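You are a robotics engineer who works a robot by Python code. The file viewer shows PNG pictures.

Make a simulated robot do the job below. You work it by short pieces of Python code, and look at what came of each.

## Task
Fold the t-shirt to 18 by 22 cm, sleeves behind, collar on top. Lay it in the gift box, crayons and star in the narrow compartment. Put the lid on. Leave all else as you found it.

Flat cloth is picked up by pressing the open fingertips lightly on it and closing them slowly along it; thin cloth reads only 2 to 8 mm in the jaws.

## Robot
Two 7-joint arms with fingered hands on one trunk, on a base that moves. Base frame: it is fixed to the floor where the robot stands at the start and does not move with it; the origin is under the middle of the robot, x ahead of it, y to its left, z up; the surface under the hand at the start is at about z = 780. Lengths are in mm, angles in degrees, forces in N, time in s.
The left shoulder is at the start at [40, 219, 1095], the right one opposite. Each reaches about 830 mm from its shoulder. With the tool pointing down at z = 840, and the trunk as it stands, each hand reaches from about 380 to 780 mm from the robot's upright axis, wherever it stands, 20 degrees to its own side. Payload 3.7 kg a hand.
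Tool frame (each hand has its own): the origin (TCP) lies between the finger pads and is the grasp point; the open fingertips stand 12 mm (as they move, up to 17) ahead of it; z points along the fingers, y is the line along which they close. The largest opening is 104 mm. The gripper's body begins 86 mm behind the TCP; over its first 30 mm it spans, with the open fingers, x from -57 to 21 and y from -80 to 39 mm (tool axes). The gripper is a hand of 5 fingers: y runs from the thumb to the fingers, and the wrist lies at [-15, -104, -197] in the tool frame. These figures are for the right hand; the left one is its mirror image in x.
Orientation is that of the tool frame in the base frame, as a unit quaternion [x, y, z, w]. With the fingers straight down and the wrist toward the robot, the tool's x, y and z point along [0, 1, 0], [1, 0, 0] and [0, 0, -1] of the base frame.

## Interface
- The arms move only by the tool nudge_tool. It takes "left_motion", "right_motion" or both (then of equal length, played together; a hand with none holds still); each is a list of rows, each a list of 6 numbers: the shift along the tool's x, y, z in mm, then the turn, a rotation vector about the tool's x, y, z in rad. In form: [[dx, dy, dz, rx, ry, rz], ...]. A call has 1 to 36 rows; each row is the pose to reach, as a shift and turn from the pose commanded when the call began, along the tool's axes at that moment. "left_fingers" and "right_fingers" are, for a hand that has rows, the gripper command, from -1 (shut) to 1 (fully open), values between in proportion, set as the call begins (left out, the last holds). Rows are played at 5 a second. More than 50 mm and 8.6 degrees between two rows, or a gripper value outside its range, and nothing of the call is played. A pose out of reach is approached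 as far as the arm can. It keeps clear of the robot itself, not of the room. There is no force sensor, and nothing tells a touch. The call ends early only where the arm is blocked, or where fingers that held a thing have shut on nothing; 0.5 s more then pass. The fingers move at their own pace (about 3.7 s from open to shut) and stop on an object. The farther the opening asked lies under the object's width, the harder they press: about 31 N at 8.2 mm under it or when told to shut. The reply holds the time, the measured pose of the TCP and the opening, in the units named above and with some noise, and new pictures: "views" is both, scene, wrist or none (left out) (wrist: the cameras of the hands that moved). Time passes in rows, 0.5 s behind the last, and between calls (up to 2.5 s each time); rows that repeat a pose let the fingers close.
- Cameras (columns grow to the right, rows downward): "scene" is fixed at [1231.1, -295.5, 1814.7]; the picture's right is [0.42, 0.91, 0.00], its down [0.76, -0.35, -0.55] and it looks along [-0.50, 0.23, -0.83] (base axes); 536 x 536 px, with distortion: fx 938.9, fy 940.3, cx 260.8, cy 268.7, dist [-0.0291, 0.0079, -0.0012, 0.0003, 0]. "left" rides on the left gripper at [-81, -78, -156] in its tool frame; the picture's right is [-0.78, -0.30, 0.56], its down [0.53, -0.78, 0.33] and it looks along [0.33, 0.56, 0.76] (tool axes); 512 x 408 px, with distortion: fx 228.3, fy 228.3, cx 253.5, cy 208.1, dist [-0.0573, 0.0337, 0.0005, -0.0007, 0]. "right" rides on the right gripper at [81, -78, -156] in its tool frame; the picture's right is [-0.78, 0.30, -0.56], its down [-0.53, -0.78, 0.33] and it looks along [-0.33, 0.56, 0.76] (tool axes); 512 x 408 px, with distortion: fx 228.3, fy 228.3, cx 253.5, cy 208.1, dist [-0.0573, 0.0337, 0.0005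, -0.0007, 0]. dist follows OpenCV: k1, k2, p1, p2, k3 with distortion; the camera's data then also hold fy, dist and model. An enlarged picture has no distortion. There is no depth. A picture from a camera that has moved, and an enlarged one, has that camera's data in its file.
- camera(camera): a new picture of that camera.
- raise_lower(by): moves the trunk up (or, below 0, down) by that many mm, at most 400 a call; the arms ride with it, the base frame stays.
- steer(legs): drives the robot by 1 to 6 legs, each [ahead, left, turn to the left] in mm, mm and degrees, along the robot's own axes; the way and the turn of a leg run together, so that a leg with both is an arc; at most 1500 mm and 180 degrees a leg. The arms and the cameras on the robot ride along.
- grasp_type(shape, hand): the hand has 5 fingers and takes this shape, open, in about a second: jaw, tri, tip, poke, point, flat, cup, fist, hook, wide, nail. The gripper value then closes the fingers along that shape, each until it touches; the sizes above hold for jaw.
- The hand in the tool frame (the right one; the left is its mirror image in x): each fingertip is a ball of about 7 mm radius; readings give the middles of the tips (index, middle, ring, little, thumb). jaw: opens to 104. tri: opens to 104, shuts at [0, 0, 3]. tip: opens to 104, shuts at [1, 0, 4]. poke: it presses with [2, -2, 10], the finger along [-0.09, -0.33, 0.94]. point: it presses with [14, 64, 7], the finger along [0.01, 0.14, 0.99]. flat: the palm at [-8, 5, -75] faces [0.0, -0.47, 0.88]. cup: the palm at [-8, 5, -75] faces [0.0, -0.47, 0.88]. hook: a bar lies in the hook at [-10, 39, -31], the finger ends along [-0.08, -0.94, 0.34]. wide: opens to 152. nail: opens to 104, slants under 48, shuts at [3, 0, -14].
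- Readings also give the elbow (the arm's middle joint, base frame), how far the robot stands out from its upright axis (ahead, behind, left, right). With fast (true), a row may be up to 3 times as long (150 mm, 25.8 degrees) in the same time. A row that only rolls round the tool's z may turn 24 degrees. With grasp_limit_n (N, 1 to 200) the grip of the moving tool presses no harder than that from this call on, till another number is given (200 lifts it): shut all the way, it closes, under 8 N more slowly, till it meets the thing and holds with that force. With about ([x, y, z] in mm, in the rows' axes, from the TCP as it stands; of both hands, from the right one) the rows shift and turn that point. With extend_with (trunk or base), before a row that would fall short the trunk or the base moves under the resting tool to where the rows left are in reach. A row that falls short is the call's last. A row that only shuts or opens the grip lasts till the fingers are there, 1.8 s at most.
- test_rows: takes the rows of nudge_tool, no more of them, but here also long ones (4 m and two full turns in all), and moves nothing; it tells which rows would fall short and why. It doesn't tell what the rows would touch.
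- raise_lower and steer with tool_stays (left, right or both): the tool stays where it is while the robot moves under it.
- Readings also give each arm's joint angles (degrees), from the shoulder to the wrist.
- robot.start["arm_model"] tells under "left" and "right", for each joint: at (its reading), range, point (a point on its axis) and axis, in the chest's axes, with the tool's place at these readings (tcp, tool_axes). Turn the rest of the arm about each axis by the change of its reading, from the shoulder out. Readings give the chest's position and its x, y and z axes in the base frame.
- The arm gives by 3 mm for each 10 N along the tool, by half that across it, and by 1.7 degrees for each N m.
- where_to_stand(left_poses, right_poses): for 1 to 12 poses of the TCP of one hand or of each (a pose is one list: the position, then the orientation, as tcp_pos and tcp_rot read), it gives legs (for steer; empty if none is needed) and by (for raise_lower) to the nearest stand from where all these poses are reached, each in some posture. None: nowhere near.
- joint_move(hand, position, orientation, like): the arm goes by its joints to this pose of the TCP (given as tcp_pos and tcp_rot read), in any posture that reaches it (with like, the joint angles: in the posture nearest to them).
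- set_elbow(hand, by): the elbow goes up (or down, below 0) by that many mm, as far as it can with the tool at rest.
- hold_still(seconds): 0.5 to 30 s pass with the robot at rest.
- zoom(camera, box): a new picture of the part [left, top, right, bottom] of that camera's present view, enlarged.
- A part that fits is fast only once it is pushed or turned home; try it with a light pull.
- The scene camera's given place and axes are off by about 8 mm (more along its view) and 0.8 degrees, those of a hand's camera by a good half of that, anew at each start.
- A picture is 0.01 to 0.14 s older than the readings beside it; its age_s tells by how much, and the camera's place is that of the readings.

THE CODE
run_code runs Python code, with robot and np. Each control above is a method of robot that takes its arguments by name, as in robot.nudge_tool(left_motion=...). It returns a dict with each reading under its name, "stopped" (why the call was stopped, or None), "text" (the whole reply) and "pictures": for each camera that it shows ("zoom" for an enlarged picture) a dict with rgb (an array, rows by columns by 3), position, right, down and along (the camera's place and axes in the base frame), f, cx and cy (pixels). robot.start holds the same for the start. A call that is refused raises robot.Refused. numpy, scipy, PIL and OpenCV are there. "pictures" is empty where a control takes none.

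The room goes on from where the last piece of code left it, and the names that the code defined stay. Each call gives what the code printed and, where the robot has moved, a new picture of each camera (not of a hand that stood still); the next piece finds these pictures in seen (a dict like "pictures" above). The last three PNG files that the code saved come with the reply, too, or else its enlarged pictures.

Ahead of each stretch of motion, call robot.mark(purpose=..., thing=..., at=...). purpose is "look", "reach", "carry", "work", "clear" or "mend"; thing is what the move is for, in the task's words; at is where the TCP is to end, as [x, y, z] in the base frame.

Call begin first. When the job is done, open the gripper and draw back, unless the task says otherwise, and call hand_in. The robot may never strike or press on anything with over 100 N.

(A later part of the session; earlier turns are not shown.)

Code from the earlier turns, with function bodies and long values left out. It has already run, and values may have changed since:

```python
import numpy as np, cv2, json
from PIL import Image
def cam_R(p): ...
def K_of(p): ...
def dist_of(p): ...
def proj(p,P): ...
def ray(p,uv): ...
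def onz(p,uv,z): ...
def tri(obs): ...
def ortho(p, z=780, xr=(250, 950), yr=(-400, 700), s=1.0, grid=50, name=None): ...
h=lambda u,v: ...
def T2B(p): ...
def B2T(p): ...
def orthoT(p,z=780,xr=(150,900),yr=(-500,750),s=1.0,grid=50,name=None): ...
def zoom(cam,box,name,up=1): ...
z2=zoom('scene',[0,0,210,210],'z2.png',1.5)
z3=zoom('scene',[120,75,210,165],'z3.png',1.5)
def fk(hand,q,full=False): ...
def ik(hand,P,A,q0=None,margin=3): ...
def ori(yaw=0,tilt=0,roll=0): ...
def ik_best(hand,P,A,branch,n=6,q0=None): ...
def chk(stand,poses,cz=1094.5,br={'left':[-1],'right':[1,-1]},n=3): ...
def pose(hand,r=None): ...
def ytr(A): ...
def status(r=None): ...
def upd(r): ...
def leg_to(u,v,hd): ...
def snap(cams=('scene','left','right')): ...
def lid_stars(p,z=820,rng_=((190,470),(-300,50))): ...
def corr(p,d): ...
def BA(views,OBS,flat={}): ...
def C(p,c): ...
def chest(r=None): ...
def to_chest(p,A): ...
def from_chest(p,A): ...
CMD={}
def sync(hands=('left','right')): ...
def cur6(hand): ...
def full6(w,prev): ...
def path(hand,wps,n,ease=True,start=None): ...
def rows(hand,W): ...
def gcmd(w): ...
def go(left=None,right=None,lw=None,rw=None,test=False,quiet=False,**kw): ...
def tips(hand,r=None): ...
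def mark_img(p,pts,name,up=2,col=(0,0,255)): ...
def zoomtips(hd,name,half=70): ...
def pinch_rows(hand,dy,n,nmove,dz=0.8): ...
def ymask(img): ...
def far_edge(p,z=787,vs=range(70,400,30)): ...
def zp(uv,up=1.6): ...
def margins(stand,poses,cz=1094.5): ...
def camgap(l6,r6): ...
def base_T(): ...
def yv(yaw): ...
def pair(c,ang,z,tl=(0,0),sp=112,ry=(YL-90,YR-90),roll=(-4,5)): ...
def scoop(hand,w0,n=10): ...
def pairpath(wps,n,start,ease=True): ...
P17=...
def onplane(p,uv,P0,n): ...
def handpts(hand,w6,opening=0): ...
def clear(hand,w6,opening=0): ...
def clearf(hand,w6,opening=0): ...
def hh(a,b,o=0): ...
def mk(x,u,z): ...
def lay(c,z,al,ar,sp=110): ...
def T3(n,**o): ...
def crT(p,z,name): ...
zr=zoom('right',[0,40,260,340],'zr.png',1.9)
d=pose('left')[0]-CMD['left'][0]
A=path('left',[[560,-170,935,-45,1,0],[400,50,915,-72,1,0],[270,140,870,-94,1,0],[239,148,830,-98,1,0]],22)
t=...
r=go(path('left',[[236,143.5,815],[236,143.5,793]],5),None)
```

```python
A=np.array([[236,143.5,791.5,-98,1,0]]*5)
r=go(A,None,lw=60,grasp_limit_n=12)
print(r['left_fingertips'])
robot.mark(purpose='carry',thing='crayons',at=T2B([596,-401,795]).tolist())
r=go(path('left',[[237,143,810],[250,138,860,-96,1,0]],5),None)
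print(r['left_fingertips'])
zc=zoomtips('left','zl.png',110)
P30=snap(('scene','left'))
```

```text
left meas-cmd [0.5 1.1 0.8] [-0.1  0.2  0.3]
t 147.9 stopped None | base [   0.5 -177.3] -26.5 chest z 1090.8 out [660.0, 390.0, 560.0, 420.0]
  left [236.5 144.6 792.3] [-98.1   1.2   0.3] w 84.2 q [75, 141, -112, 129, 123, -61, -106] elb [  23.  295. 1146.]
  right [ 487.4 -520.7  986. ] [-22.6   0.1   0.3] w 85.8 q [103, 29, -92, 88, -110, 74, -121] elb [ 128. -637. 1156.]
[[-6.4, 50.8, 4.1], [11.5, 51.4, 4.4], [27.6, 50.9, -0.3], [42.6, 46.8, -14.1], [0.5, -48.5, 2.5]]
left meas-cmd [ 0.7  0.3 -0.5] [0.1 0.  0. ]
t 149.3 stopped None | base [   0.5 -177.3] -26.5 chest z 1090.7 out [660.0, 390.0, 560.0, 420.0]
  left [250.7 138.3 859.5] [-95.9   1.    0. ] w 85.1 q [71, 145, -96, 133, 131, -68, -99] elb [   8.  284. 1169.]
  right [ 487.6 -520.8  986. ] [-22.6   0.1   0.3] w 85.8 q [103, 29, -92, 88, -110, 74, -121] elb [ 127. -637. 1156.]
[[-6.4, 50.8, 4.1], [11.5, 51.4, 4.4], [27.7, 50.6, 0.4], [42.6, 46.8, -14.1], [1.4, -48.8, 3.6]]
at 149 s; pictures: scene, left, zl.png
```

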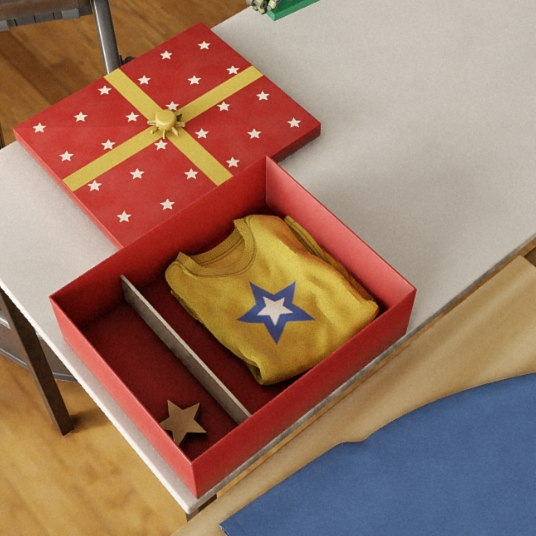

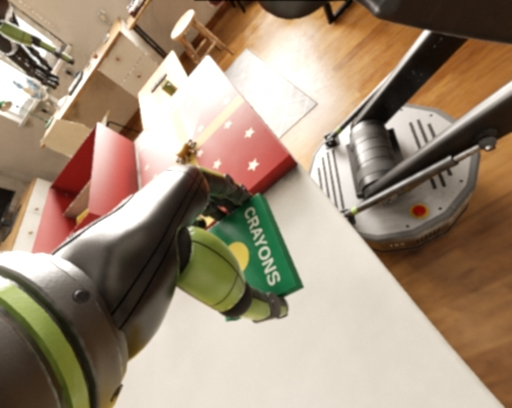

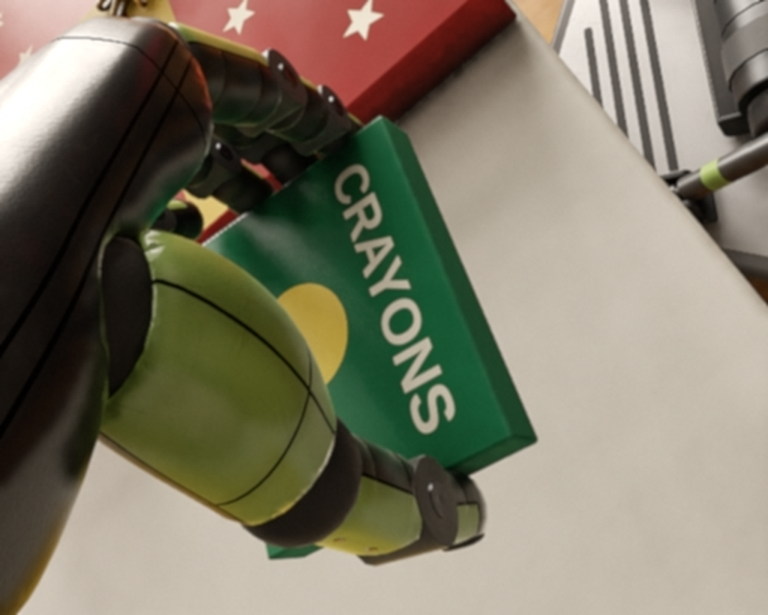

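```python
Zc=C(zc,'L'); pT,AT=pose('left')
def intool(p,uv,zt,pT,AT):
    o=AT.T@(B2T(p['position'])-pT); d=AT.T@B2T(ray(p,uv)[0]); return o+d*(zt-o[2])/d[2]
for zt in (-7,-3):
    a=intool(Zc,zp((383,116),1.5),zt,pT,AT);b=intool(Zc,zp((516,433),1.5),zt,pT,AT)
    print(zt,a.round(1),b.round(1),np.linalg.norm(a-b).round(1),intool(Zc,zp((537,440),1.5),zt+14,pT,AT).round(1),intool(Zc,zp((268,558),1.5),zt+14,pT,AT).round(1))
A=path('left',[[400,40,915,-68,1,0],[540,-200,935,-30,1,0],[592,-370,930,-4,1,0],[597,-400,908,0,1,0]],24)
t=go(list(A)+[[597,-400,795,0,1,0]],None,test=True)
print(clear('left',[597,-400,795,0,1,0],100))
if 'every row is in reach' in t['text']:
    r=go(A,None)
    P31=snap(('scene','left'))
    orthoT(C(P31['left'],'L'),z=843,xr=(500,740),yr=(-460,-280),s=4,grid=10,name='o_a.png')
    orthoT(C(P31['left'],'L'),z=888,xr=(500,740),yr=(-460,-280),s=4,grid=10,name='o_b.png')
    z=zoom('scene',[30,210,250,430],'zs.png',1.6)
```

```text
-7 [-22.2  45.6  -7. ] [-22.7 -43.5  -7. ] 89.0 [-21.4 -43.4   7. ] [ 58.6 -40.6   7. ]
-3 [-20.7  48.8  -3. ] [-21.2 -42.5  -3. ] 91.3 [-20.  -42.6  11. ] [ 61.8 -39.7  11. ]
every row is in reach
left fingertips at the last pose, as now bent (base frame): [[732.0, -220.0, 792.0], [728.0, -204.0, 792.0], [723.0, -188.0, 796.0], [715.0, -174.0, 810.0], [634.0, -240.0, 791.0]]
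{'near': 1, 'far': 111, 'left': 234, 'right': 4, 'div': 2}
left meas-cmd [ 0.1  0.6 -0.5] [0.1 0.2 0.1]
t 155.2 stopped None | base [   0.5 -177.3] -26.5 chest z 1092.0 out [700.0, 380.0, 320.0, 420.0]
  left [ 597.1 -399.4  907.5] [0.1 1.2 0.1] w 84.2 q [74, 8, -60, 70, 26, -99, 70] elb [ 421. -111. 1015.]
  right [ 487.9 -523.   985.5] [-22.6   0.1   0.4] w 85.8 q [103, 30, -92, 89, -110, 74, -121] elb [ 127. -638. 1157.]
at 155 s; pictures: scene, left, o_a.png, o_b.png, zs.png
```

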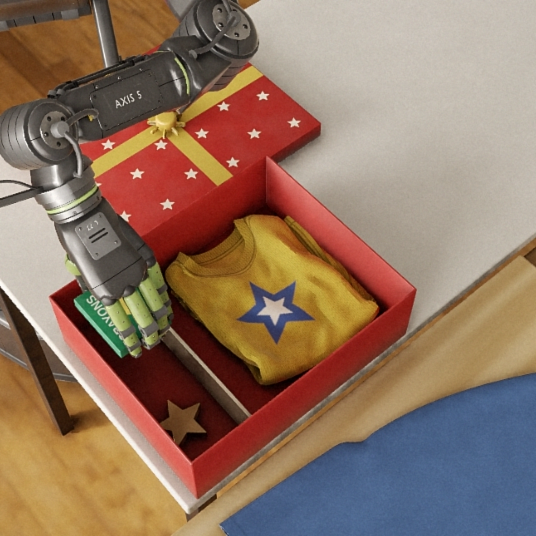

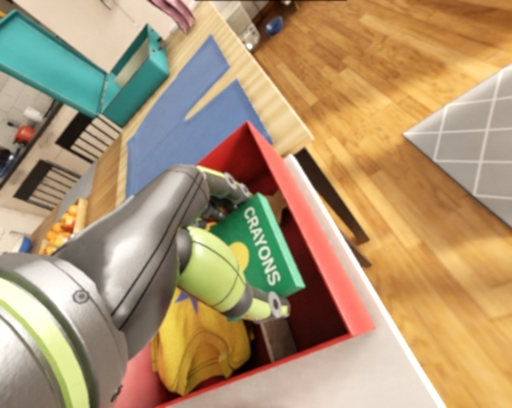

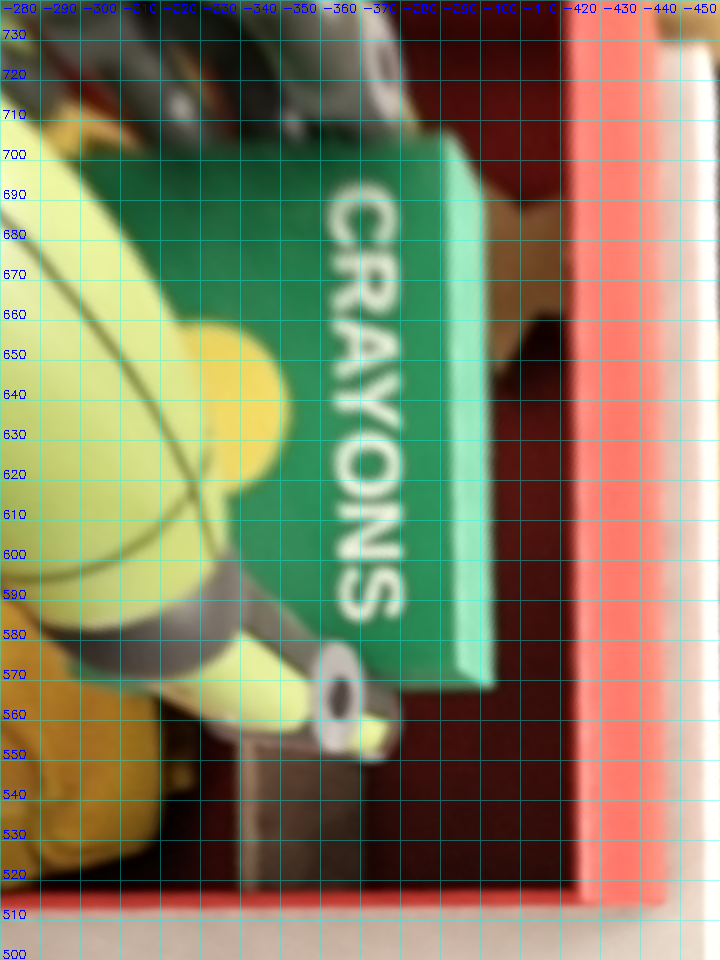

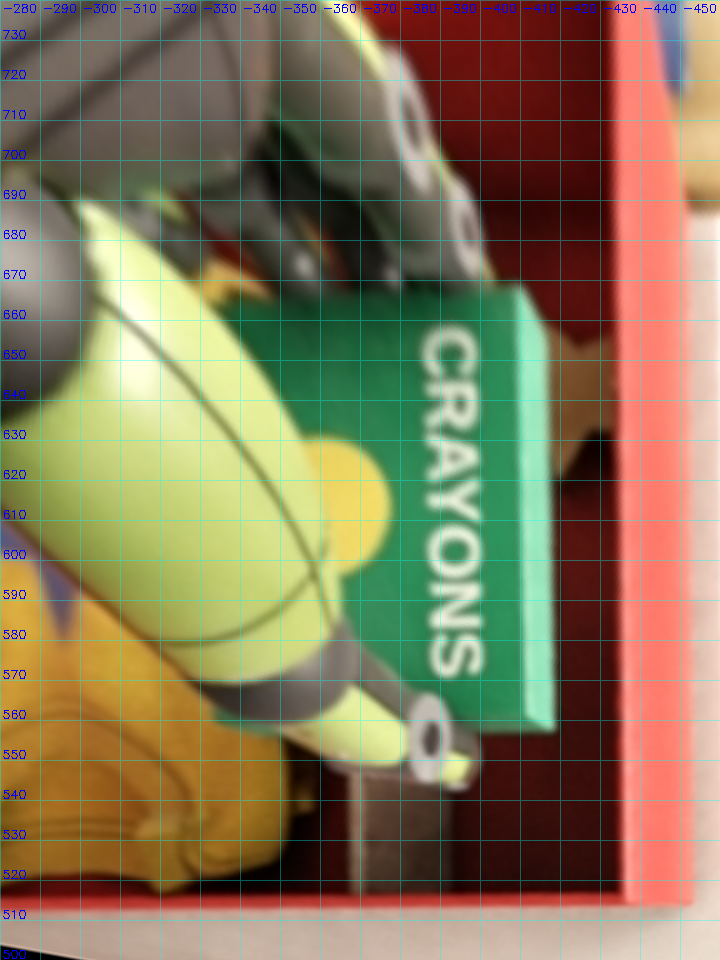

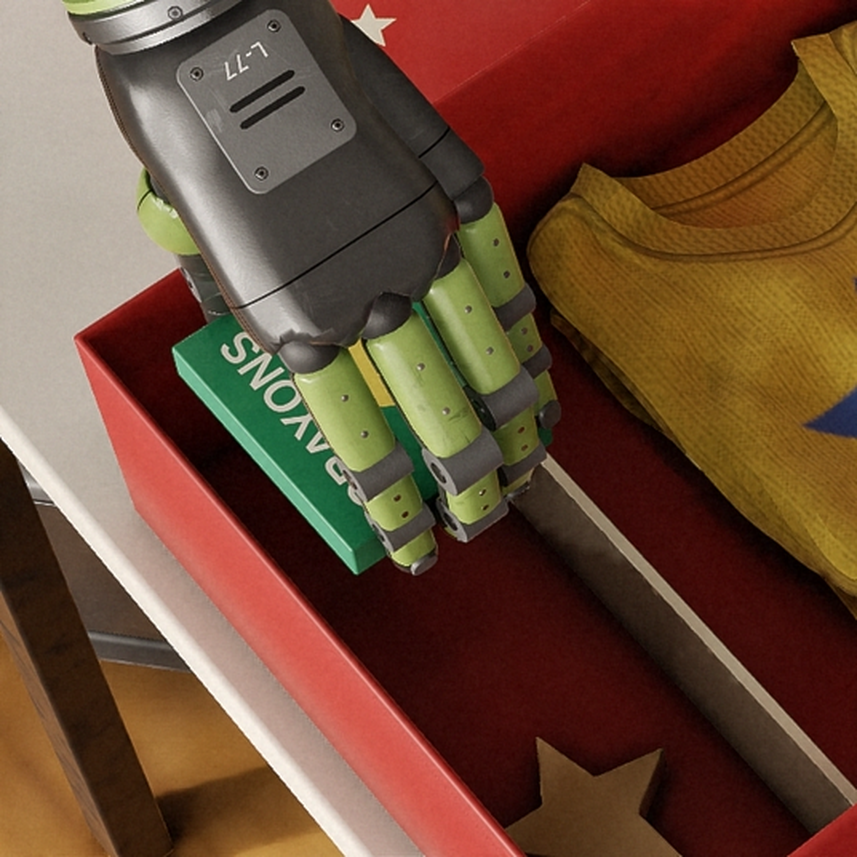

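```python
A=path('left',[[602,-401.5,880],[603,-401.8,795]],10)
r=go(A,None)
d=pose('left')[0]-CMD['left'][0]
z=zoom('scene',[30,230,250,450],'zs.png',1.6)
print(r['left_fingertips'])
```

```text
left meas-cmd [-0.4  0.6 -0.9] [0.1 0.1 0.1]
t 157.6 stopped None | base [   0.5 -177.3] -26.5 chest z 1092.0 out [710.0, 380.0, 320.0, 420.0]
  left [ 602.6 -401.2  794.1] [0.1 1.1 0.1] w 84.2 q [64, 7, -63, 64, 20, -87, 74] elb [ 402. -108.  962.]
  right [ 487.8 -522.9  985.5] [-22.6   0.1   0.4] w 85.8 q [103, 30, -92, 89, -110, 74, -121] elb [ 127. -638. 1157.]
[[-6.4, 50.8, 4.1], [11.5, 51.4, 4.4], [27.7, 50.6, 0.4], [42.6, 46.8, -14.1], [0.3, -49.0, 2.9]]
at 158 s; pictures: scene, left, zs.png
```

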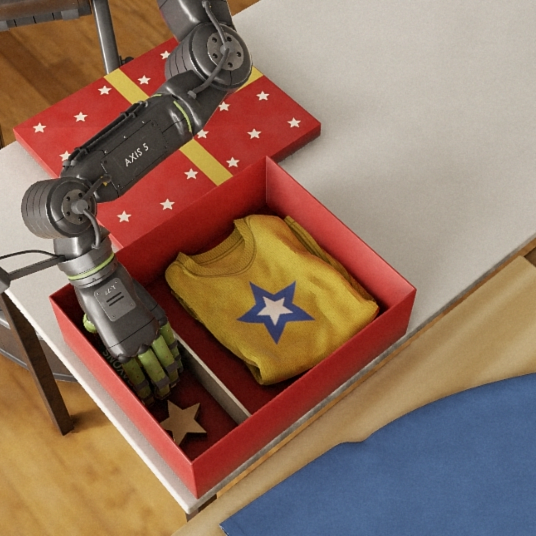

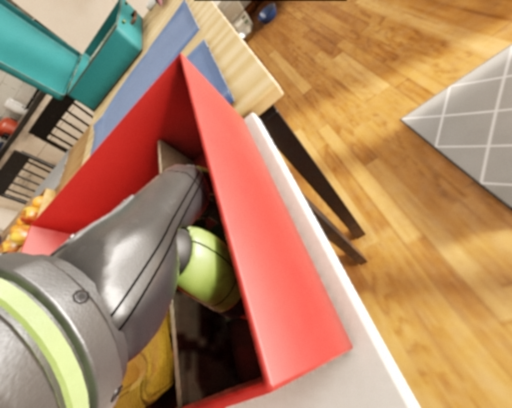

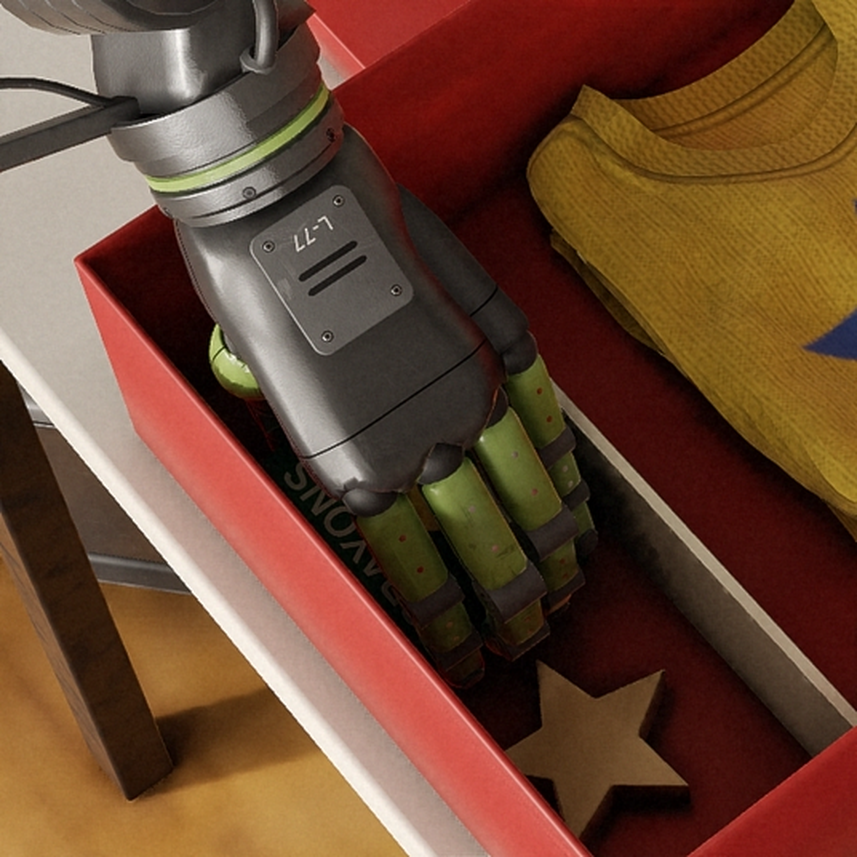

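```python
robot.mark(purpose='clear',thing='crayons',at=T2B([520,-300,940]).tolist())
c=cur6('left'); c2=c+[0,0,-0.8,0,0,0]
B=np.r_[[c2]*3,path('left',[[602.5,-401.5,860],[600,-398,915],[540,-320,945,-25,1,0],[440,-210,940,-60,1,0]],16,start=c2)]
t=go(list(B)+[[345,-140,890,-92,1,0],[325,-134,830,-95,1,0],[325,-134,900,-95,1,0],[380,-160,960,-95,1,0],[644,-268,950,-95,1,0],[644,-268,908,-95,1,0]],None,test=True)
r=go(B,None,lw=95)
P32=snap()
z32=zoom('scene',[30,130,440,510],'zs.png',1.8)
```

```text
left hand would fall short: row 22 (row 22: joint 4 at its end (1 is at the shoulder); short by 70.0 mm and 0.0 degrees; another posture of the arm reaches the last pose; with extend_with the robot looks for a place from which the rows are in reach)
left fingertips at the last pose, as now bent (base frame): [[695.0, -139.0, 905.0], [712.0, -136.0, 905.0], [727.0, -133.0, 909.0], [742.0, -126.0, 923.0], [683.0, -40.0, 904.0]]
Traceback (most recent call last):
  File "code74", line 6, in <module>
    r=go(B,None,lw=95)
  File "code11", line 35, in go
    r=upd(robot.nudge_tool(**a,**kw))
          ~~~~~~~~~~~~~~~~^^^^^^^^^^
Refused: row 11 steps farther than a row can; nothing moved
at 158 s; pictures: scene
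```

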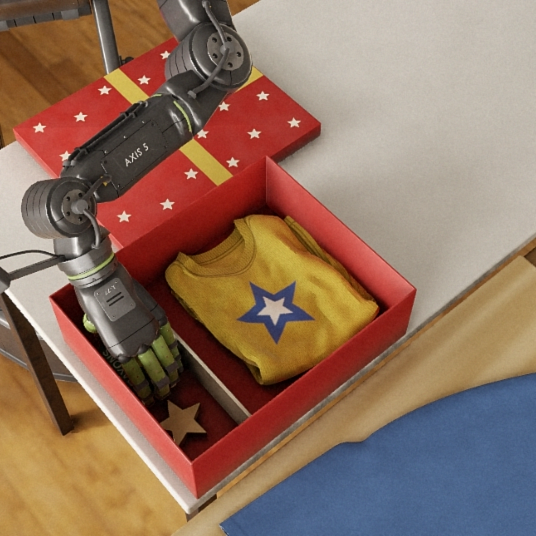

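```python
robot.mark(purpose='clear',thing='crayons',at=T2B([600,-300,1010]).tolist())
sync(['right'])
B=np.r_[[c2]*3,path('left',[[602.5,-401.5,860],[602,-396,912],[602,-345,965,-14,1,0],[605,-305,1012,-26,0,0]],13,start=c2)]
print([round(hh(a,cur6('right'),95)) for a in B],[round(clearf('left',a,95).min()) for a in B])
r=go(B,None,lw=95)
P32=snap()
z32=zoom('scene',[30,130,440,510],'zs.png',1.8)
```

```text
[38, 38, 38, 34, 31, 31, 24, 19, 6, 6, 26, 29, 28, 37, 49, 60] [2, 2, 2, 3, 6, 10, 11, 14, 23, 40, 54, 68, 83, 97, 110, 119]
left meas-cmd [-0.1  1.6 -0.2] [-0.2 -0.1 -0.1]
t 161.9 stopped None | base [   0.5 -177.3] -26.5 chest z 1092.0 out [680.0, 380.0, 420.0, 420.0]
  left [ 604.9 -303.4 1011.8] [-26.2  -0.1  -0.1] w 93.4 q [78, 26, -48, 88, 46, -99, 41] elb [ 448.  -10. 1046.]
  right [ 488.5 -522.2  985.3] [-22.6   0.1   0.4] w 85.8 q [103, 29, -92, 88, -110, 74, -121] elb [ 127. -638. 1157.]
at 162 s; pictures: scene, left, zs.png
```

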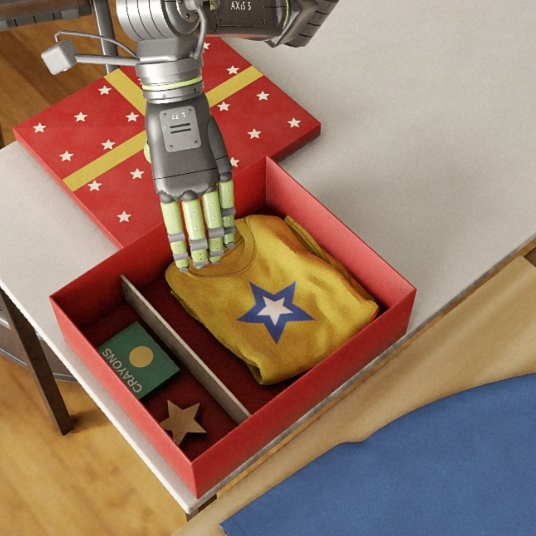

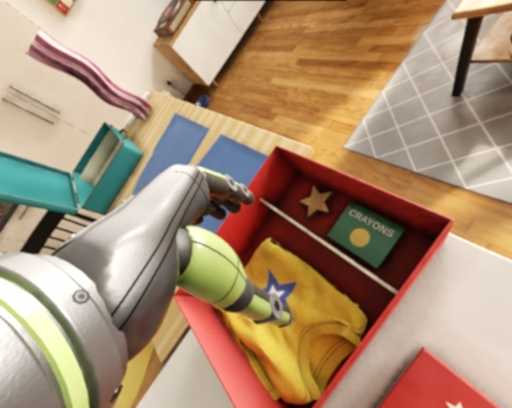

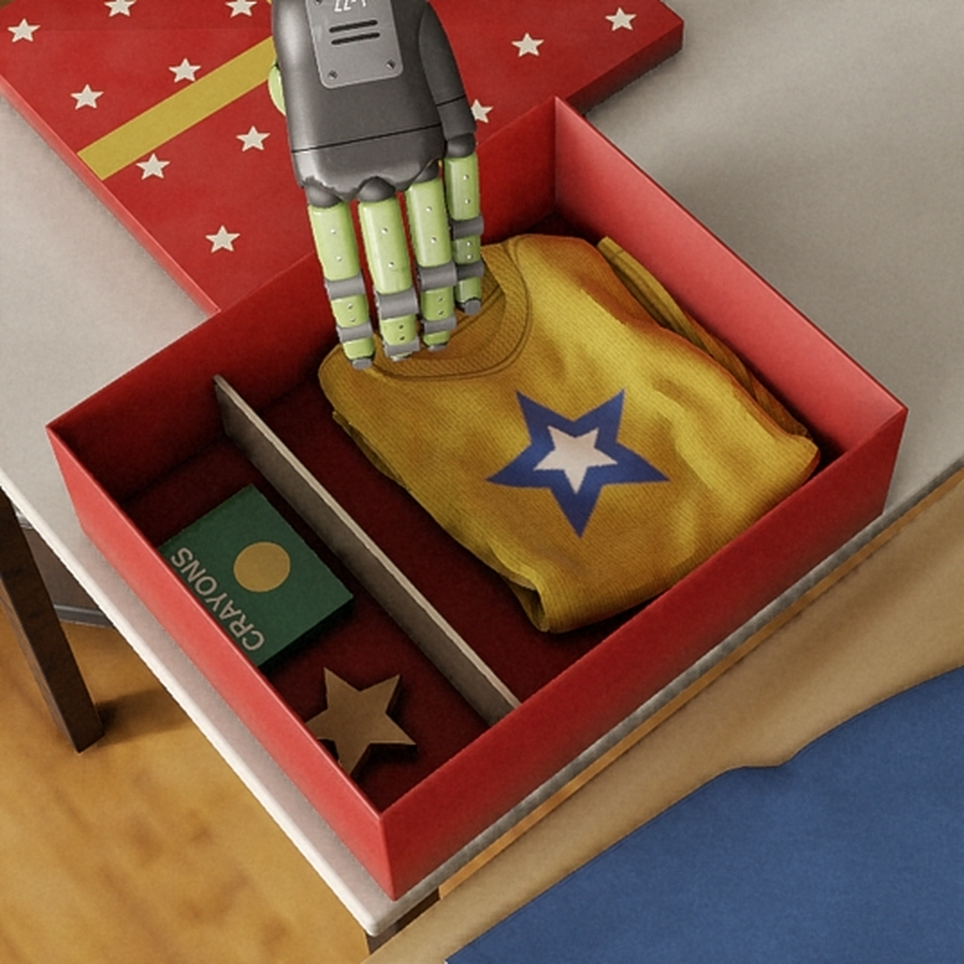

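```python
zl=zoom('left',[190,220,400,408],'zl.png',1.9)
zs=zoom('scene',[150,180,400,410],'zs.png',1.8)
orthoT(C(zl,'L'),z=798,xr=(490,790),yr=(-350,-80),s=3,grid=10,name='o_a.png')
orthoT(C(zs,'S'),z=798,xr=(490,790),yr=(-350,-80),s=3,grid=10,name='o_b.png')
orthoT(C(zr,'R'),z=798,xr=(490,790),yr=(-350,-80),s=3,grid=10,name='o_c.png')
```

```text
at 162 s; pictures: o_a.png, o_b.png, o_c.png
```

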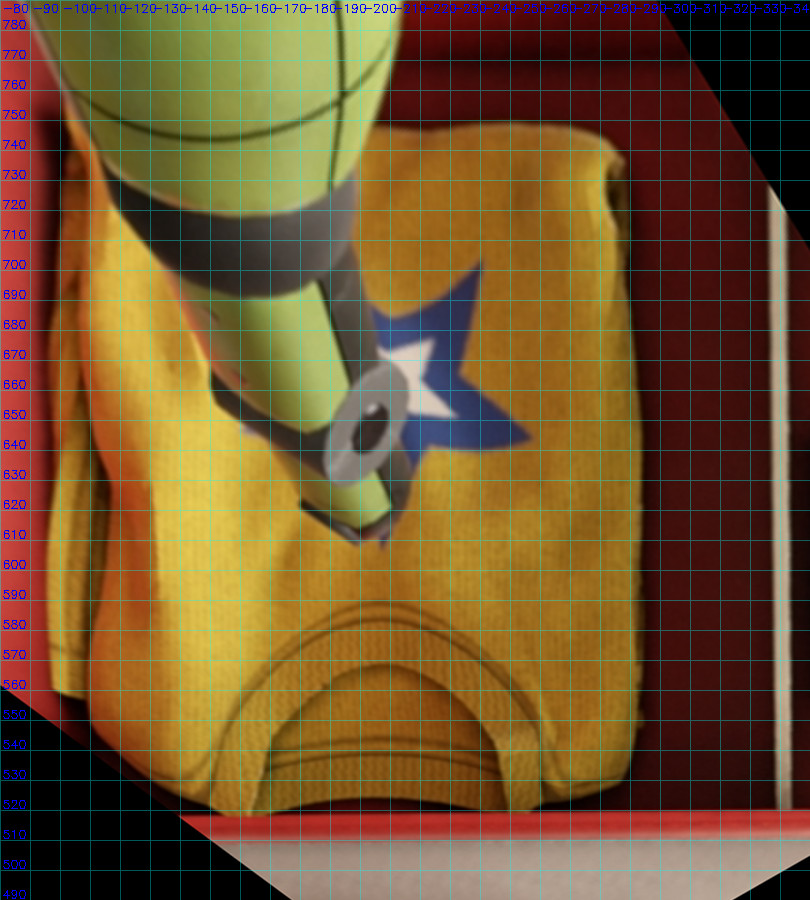

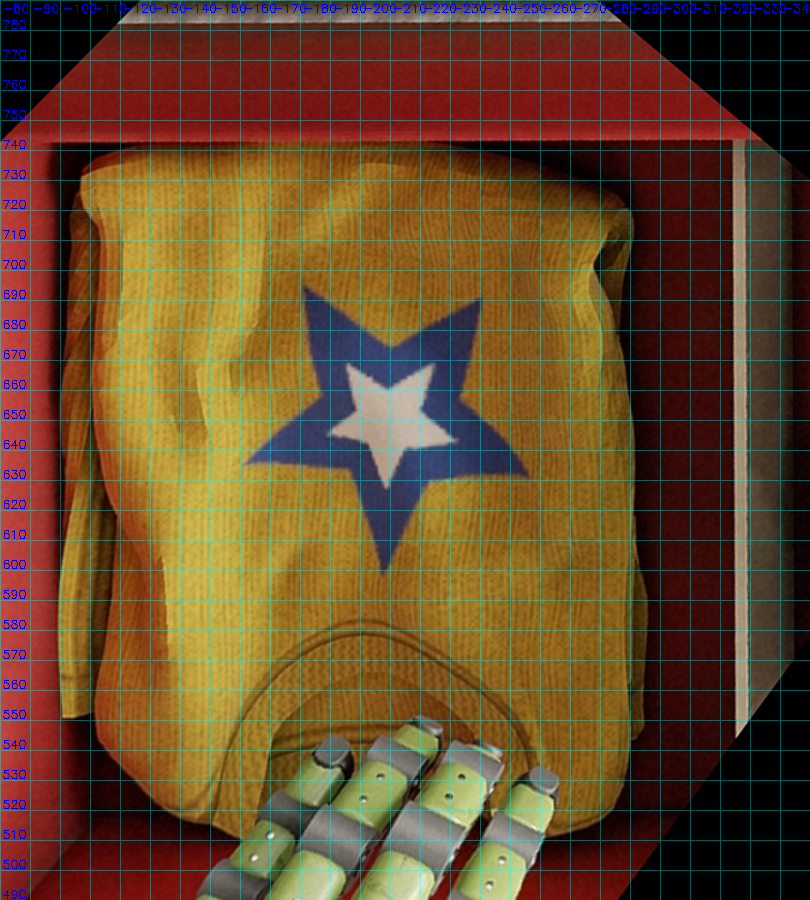

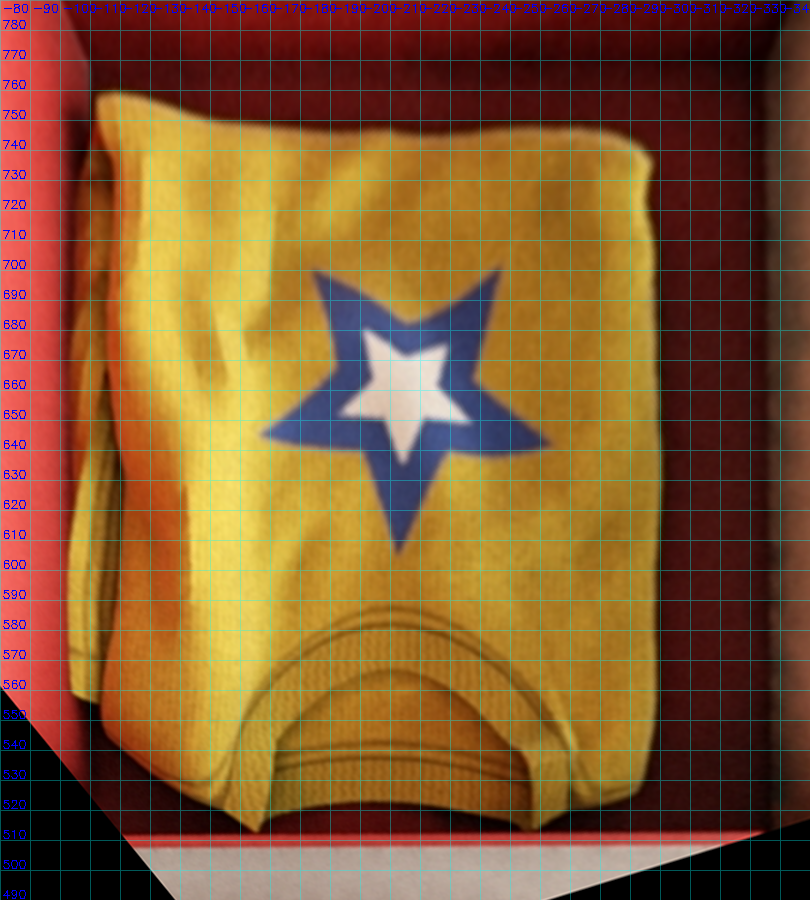

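```python
Sc=C(P17['scene'],'S')
# lid top corners and knob from the first enlarged pictures
Z2_,Z3_=C(z2,'S'),C(z3,'S')
for n,uv in [('NR',(50,492)),('NL',(768,86))]: print(n,B2T(onz(Z2_,zp(uv,1.5),810.5)).round(1))
ctr=B2T(onz(Z3_,zp((404,467),1.5),810.5)); print('ribbon cross',ctr.round(1))
for z_ in (830,833,836,839): print(z_,'knob top centre',B2T(onz(Z3_,zp((410,365),1.5),z_)).round(1),'width',np.linalg.norm(onz(Z3_,zp((316,385),1.5),z_-4)-onz(Z3_,zp((503,385),1.5),z_-4)).round(1))
for yaw in (0,20,35):
    ps=[('right',(324,-134,830),(yaw,0)),('right',(330,-140,950),(yaw,0)),('right',(644,-268,950),(yaw,0)),('right',(644,-268,905),(yaw,0))]
    for st in [(-30,-175,0),(-70,-175,0),(-50,-160,12),(-80,-140,12),(-80,-160,22)]:
        print(yaw,st,margins(st,ps))
```

```text
NR [ 190.2 -305.2  810.5]
NL [189.4  33.7 810.5]
ribbon cross [ 328.4 -138.4  810.5]
830 knob top centre [ 327.  -134.1  830. ] width 29.5
833 knob top centre [ 329.4 -135.5  833. ] width 29.4
836 knob top centre [ 331.8 -137.   836. ] width 29.3
839 knob top centre [ 334.2 -138.5  839. ] width 29.2
0 (-30, -175, 0) [18, 20, 34, 38]
0 (-70, -175, 0) [19, 26, 28, 32]
0 (-50, -160, 12) [13, 12, 35, 36]
0 (-80, -140, 12) [14, 13, 33, 34]
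0 (-80, -160, 22) [9, 8, 35, 36]
20 (-30, -175, 0) [17, 16, 14, 17]
20 (-70, -175, 0) [23, 23, 2, 3]
20 (-50, -160, 12) [9, 8, 17, 18]
20 (-80, -140, 12) [11, 11, 8, 10]
20 (-80, -160, 22) [6, 5, 15, 15]
35 (-30, -175, 0) [16, 16, -18, -16]
35 (-70, -175, 0) [23, 23, -41, -39]
35 (-50, -160, 12) [9, 8, -11, -9]
35 (-80, -140, 12) [11, 11, -32, -30]
35 (-80, -160, 22) [6, 5, -14, -12]
at 162 s; pictures: none, as the robot has not moved
```

```python
robot.mark(purpose='reach',thing='lid',at=T2B([326,-137,828]).tolist())
r=upd(robot.steer(legs=[leg_to(-55,-170,0)])); status(); sync()
A=path('right',[[430,-185,945,0,0,0],[345,-145,895,0,0,0],[326.5,-135,862,0,0,0]],10)
print([round(hh(cur6('left'),b,80)) for b in A])
t=go(None,list(A)+[[326.5,-135,828,0,0,0],[326.5,-135,880,0,0,0],[350,-145,940,0,0,0],[644,-268,945,0,0,0],[644,-268,902,0,0,0]],test=True)
P33=snap()
```

```text
t 163.5 stopped None | base [ -53.3 -170.7] 0.5 chest z 1092.0 out [680.0, 380.0, 420.0, 420.0]
  left [ 543.9  -10.8 1011.8] [ 0.8 -0.  -0.2] w 93.4 q [78, 26, -48, 87, 46, -99, 41] elb [ 272.  179. 1045.]
  right [ 537.7 -258.6  985.6] [4.2 0.1 0.3] w 85.8 q [103, 29, -92, 88, -110, 74, -121] elb [ 268. -524. 1157.]
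[53, 49, 56, 74, 101, 125, 148, 158, 167, 174]
every row is in reach
right fingertips at the last pose, as now bent (base frame): [[739.0, -70.0, 897.0], [743.0, -86.0, 898.0], [748.0, -102.0, 902.0], [753.0, -117.0, 918.0], [643.0, -102.0, 898.0]]
at 164 s; pictures: scene, right, left
```

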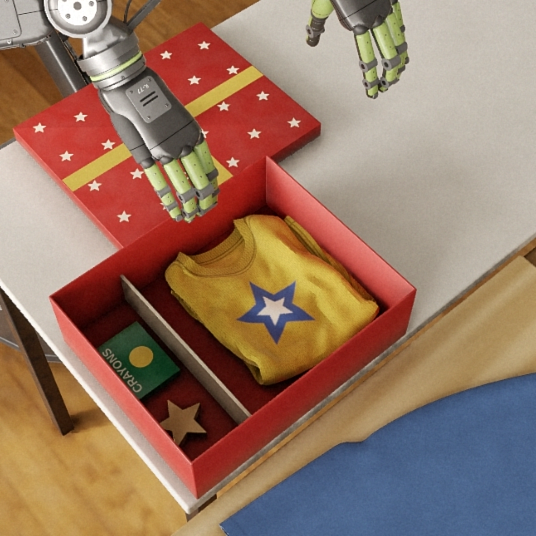

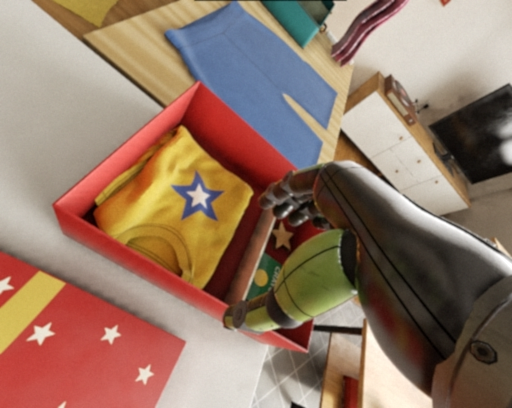

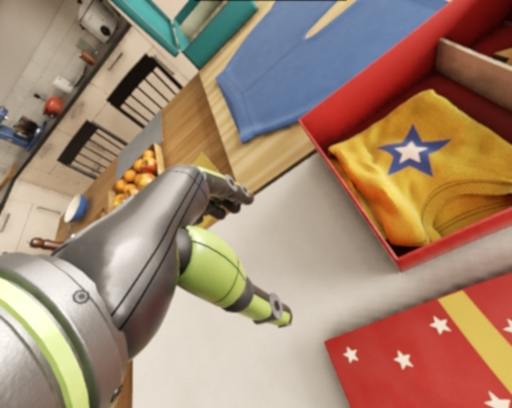

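```python
ZB={}
for n,(x,y) in {'NL':(267,157),'FL':(416,289),'NR':(50,297),'FR':(192,461),'FRb':(197,498)}.items():
    ZB[n]=robot.zoom(camera='scene',box=[x-45,min(446,y-45),x+45,min(446,y-45)+90])['pictures']['zoom']
ZBOX=robot.zoom(camera='scene',box=[36,130,426,520])['pictures']['zoom']
ZLB=robot.zoom(camera='left',box=[280,90,480,290])['pictures']['zoom']
Image.fromarray(np.vstack([np.hstack([ZB['NL']['rgb'],ZB['FL']['rgb']]),np.hstack([ZB['NR']['rgb'],ZB['FR']['rgb']])])).save('corners.png')
r=upd(robot.grasp_type(shape='tri',hand='right')); print(r['right_fingertips'])
r=go(None,A,rw=54)
print(r['right_fingertips'])
P34=snap(('scene','right'))
t=tips('right'); g=t.copy(); g[:,2]=829
mark_img(C(P34['right'],'R'),np.r_[t,g,[[326.5,-135,831]]],'right_2.png')
orthoT(C(P34['right'],'R'),z=831,xr=(276,376),yr=(-185,-85),s=7,grid=10,name='o_a.png')
```

```text
[[9.0, 58.3, 3.2], [-8.3, 58.0, 4.2], [-25.6, -7.5, -52.1], [-37.3, -9.2, -57.3], [0.5, -59.0, 1.8]]
right meas-cmd [0.4 1.3 0. ] [-0.  -0.  -0.2]
t 166.9 stopped None | base [ -53.2 -170.6] 0.5 chest z 1091.9 out [680.0, 380.0, 420.0, 330.0]
  left [ 544.6  -10.3 1011.5] [ 0.8 -0.1 -0.1] w 93.4 q [78, 26, -48, 87, 46, -99, 41] elb [ 272.  179. 1046.]
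  right [ 326.9 -133.7  862. ] [-0.  -0.  -0.2] w 52.5 q [95, 10, -101, 121, -125, 93, -67] elb [ 304. -424. 1118.]
[[9.5, 34.5, 3.8], [-9.3, 34.2, 3.5], [-24.5, -7.1, -55.1], [-36.3, -9.1, -62.1], [0.0, -35.5, 3.6]]
at 167 s; pictures: scene, right, corners.png, right_2.png, o_a.png
```

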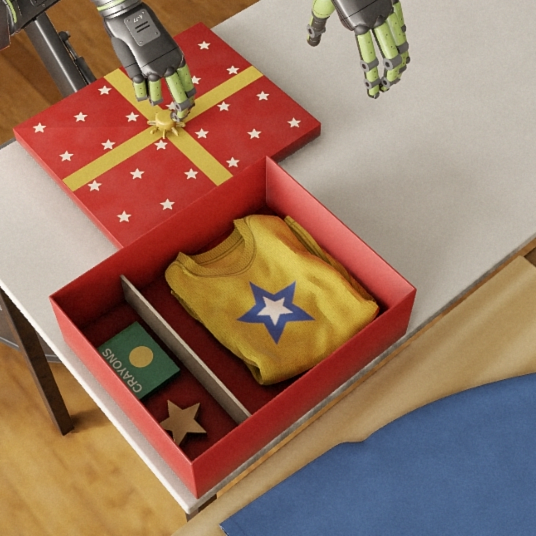

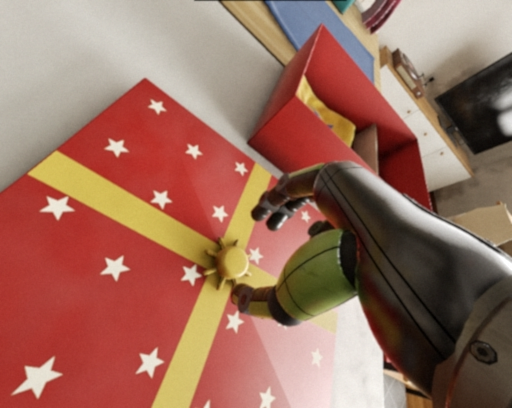

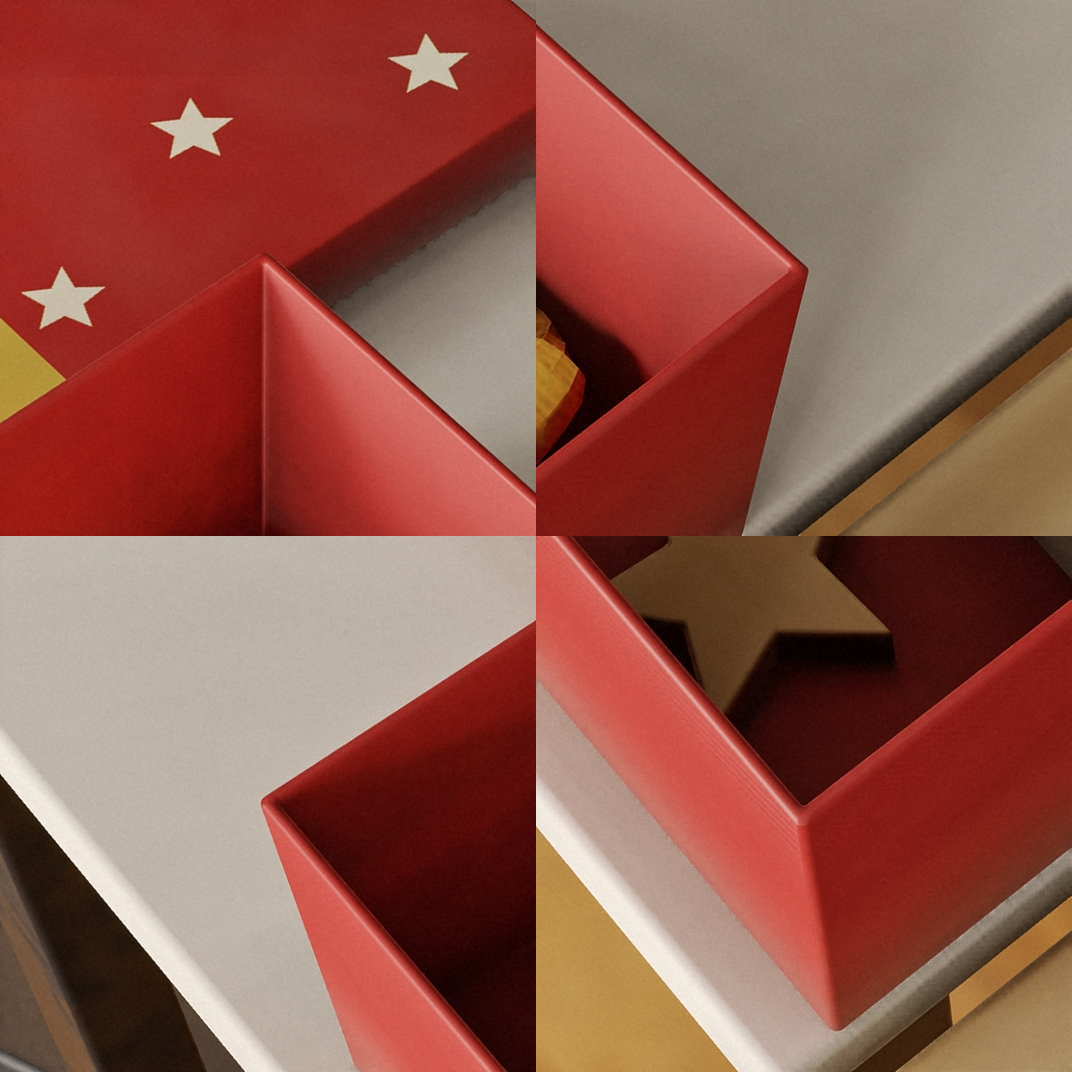

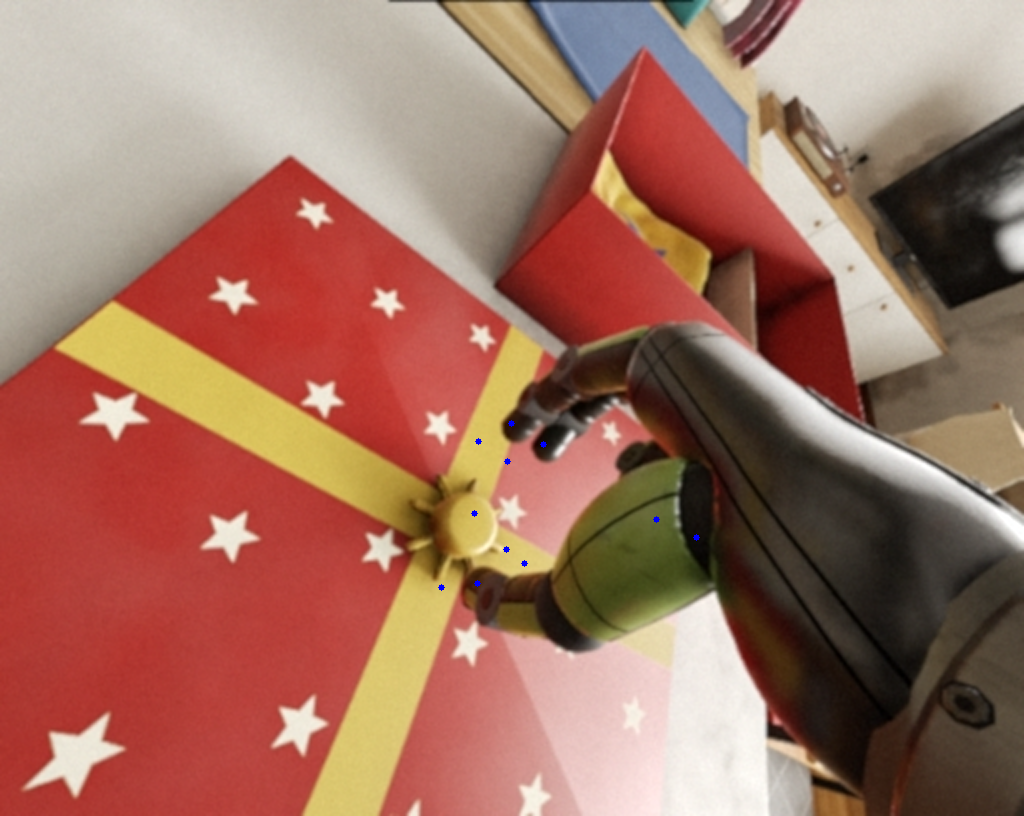

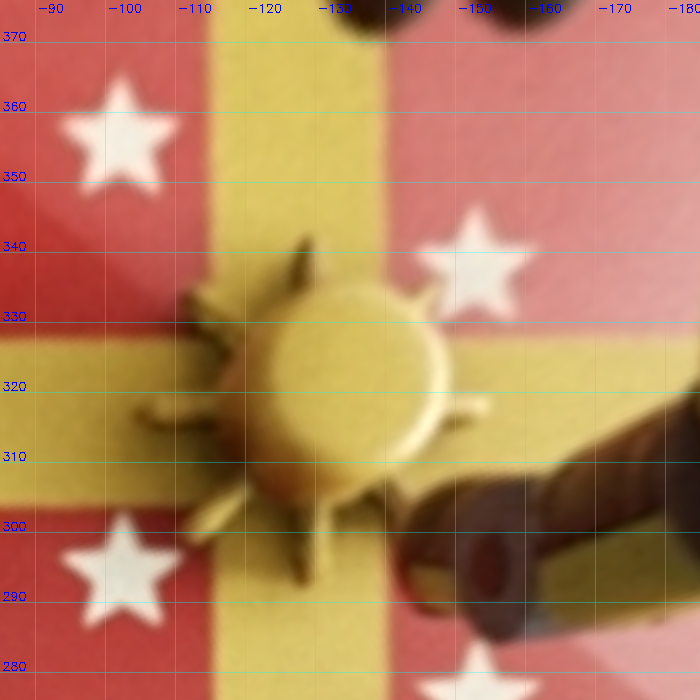

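```python
A=path('right',[[322,-137,845],[321.8,-137.2,826,0,0,0]],5)
r=go(None,A)
r=go(None,np.array([A[-1]]*5),rw=0,grasp_limit_n=30)
print(r['right_fingertips'])
zoomtips('right','zr.png',70);z=zoom('scene',[120,75,210,165],'zs.png',1.5)
```

```text
right meas-cmd [ 0.6  0.7 -0.1] [-0.  -0.  -0.2]
t 168.3 stopped None | base [ -53.2 -170.6] 0.5 chest z 1091.9 out [680.0, 380.0, 420.0, 320.0]
  left [ 544.7  -10.3 1011.5] [ 0.8 -0.1 -0.1] w 93.4 q [78, 26, -48, 87, 46, -99, 41] elb [ 272.  179. 1046.]
  right [ 322.4 -136.5  825.9] [-0.  -0.  -0.2] w 52.5 q [92, 10, -105, 121, -130, 92, -64] elb [ 305. -421. 1097.]
right meas-cmd [0.6 1.  0.1] [-0.   0.1 -0.1]
t 171.2 stopped None | base [ -53.2 -170.6] 0.5 chest z 1091.9 out [680.0, 380.0, 420.0, 320.0]
  left [ 544.5  -10.1 1011.5] [ 0.8 -0.1 -0.1] w 93.4 q [78, 26, -48, 87, 46, -99, 41] elb [ 272.  179. 1046.]
  right [ 322.4 -136.2  826.1] [-0.   0.1 -0.1] w 18.2 q [92, 10, -106, 121, -131, 92, -64] elb [ 305. -421. 1097.]
[[8.6, 16.8, 3.6], [-9.4, 17.1, 3.0], [-25.1, -6.7, -64.9], [-37.0, -6.4, -70.1], [-0.3, -17.5, 3.0]]
at 171 s; pictures: scene, right, zr.png, zs.png
```

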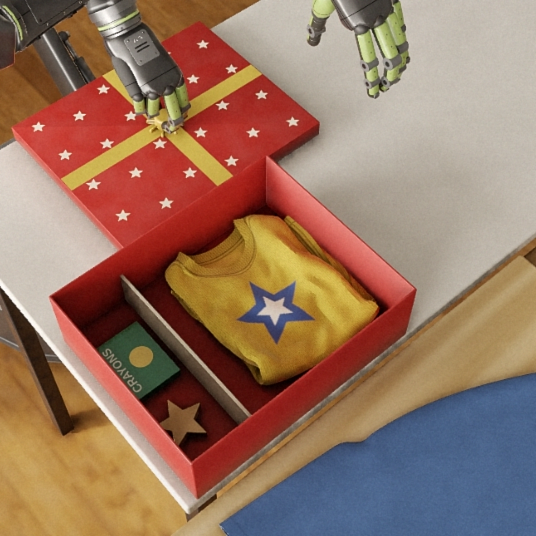

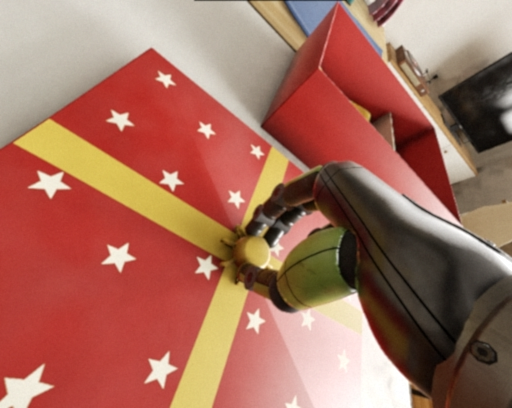

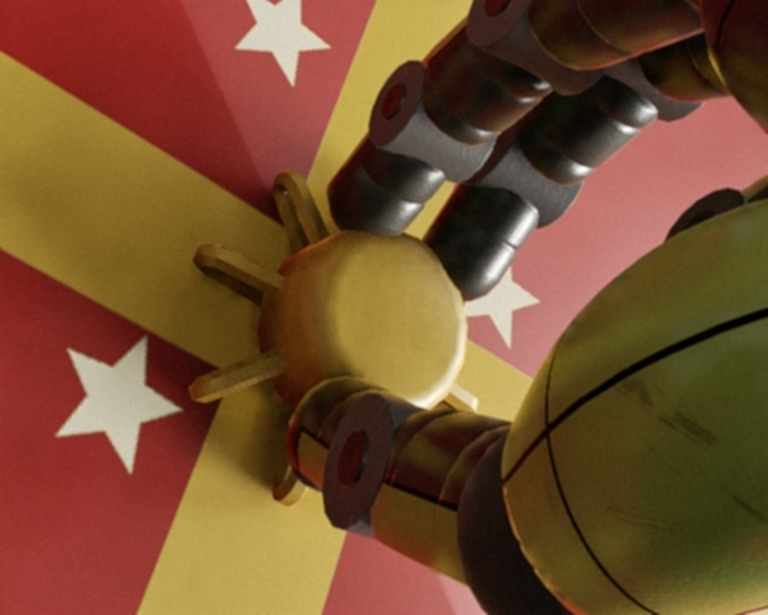

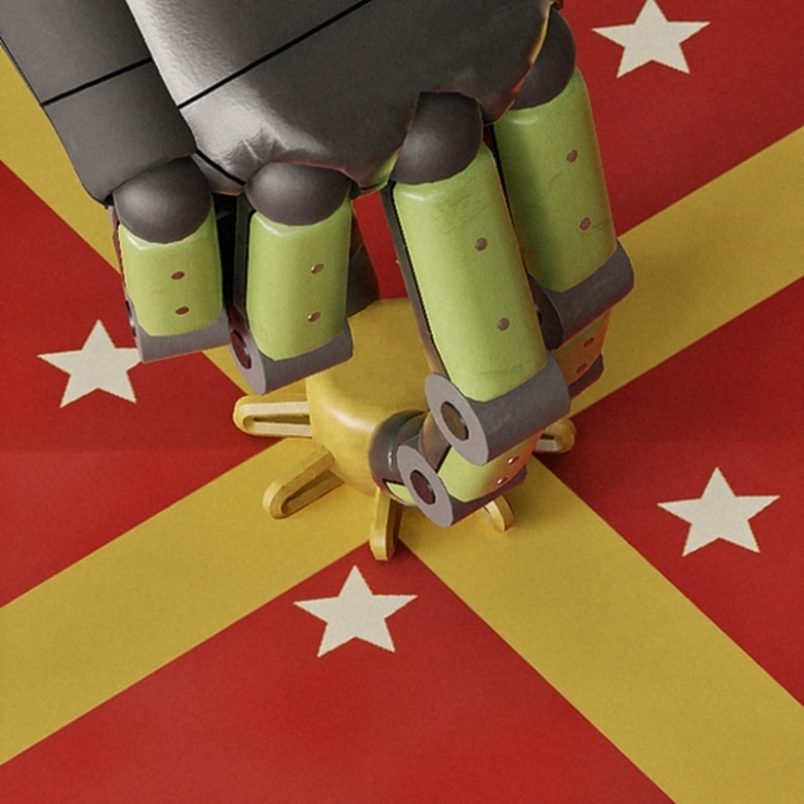

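```python
status()
print(cur6('right'))
```

```text
t 171.2 stopped None | base [ -53.2 -170.6] 0.5 chest z 1091.9 out [680.0, 380.0, 420.0, 320.0]
  left [ 544.5  -10.1 1011.5] [ 0.8 -0.1 -0.1] w 93.4 q [78, 26, -48, 87, 46, -99, 41] elb [ 272.  179. 1046.]
  right [ 322.4 -136.2  826.1] [-0.   0.1 -0.1] w 18.2 q [92, 10, -106, 121, -131, 92, -64] elb [ 305. -421. 1097.]
[ 321.8 -137.2  826.     0.    -0.     0. ]
at 171 s; pictures: none, as the robot has not moved
```

```python
d0=snap()
Image.fromarray(d0['scene']['rgb']).resize((1072,1072),Image.LANCZOS).save('s.png')
Image.fromarray(d0['right']['rgb']).resize((1024,816),Image.LANCZOS).save('r.png')
Image.fromarray(d0['left']['rgb']).resize((1024,816),Image.LANCZOS).save('l.png')
PRE=d0
```

```text
at 171 s; pictures: s.png, r.png, l.png
```

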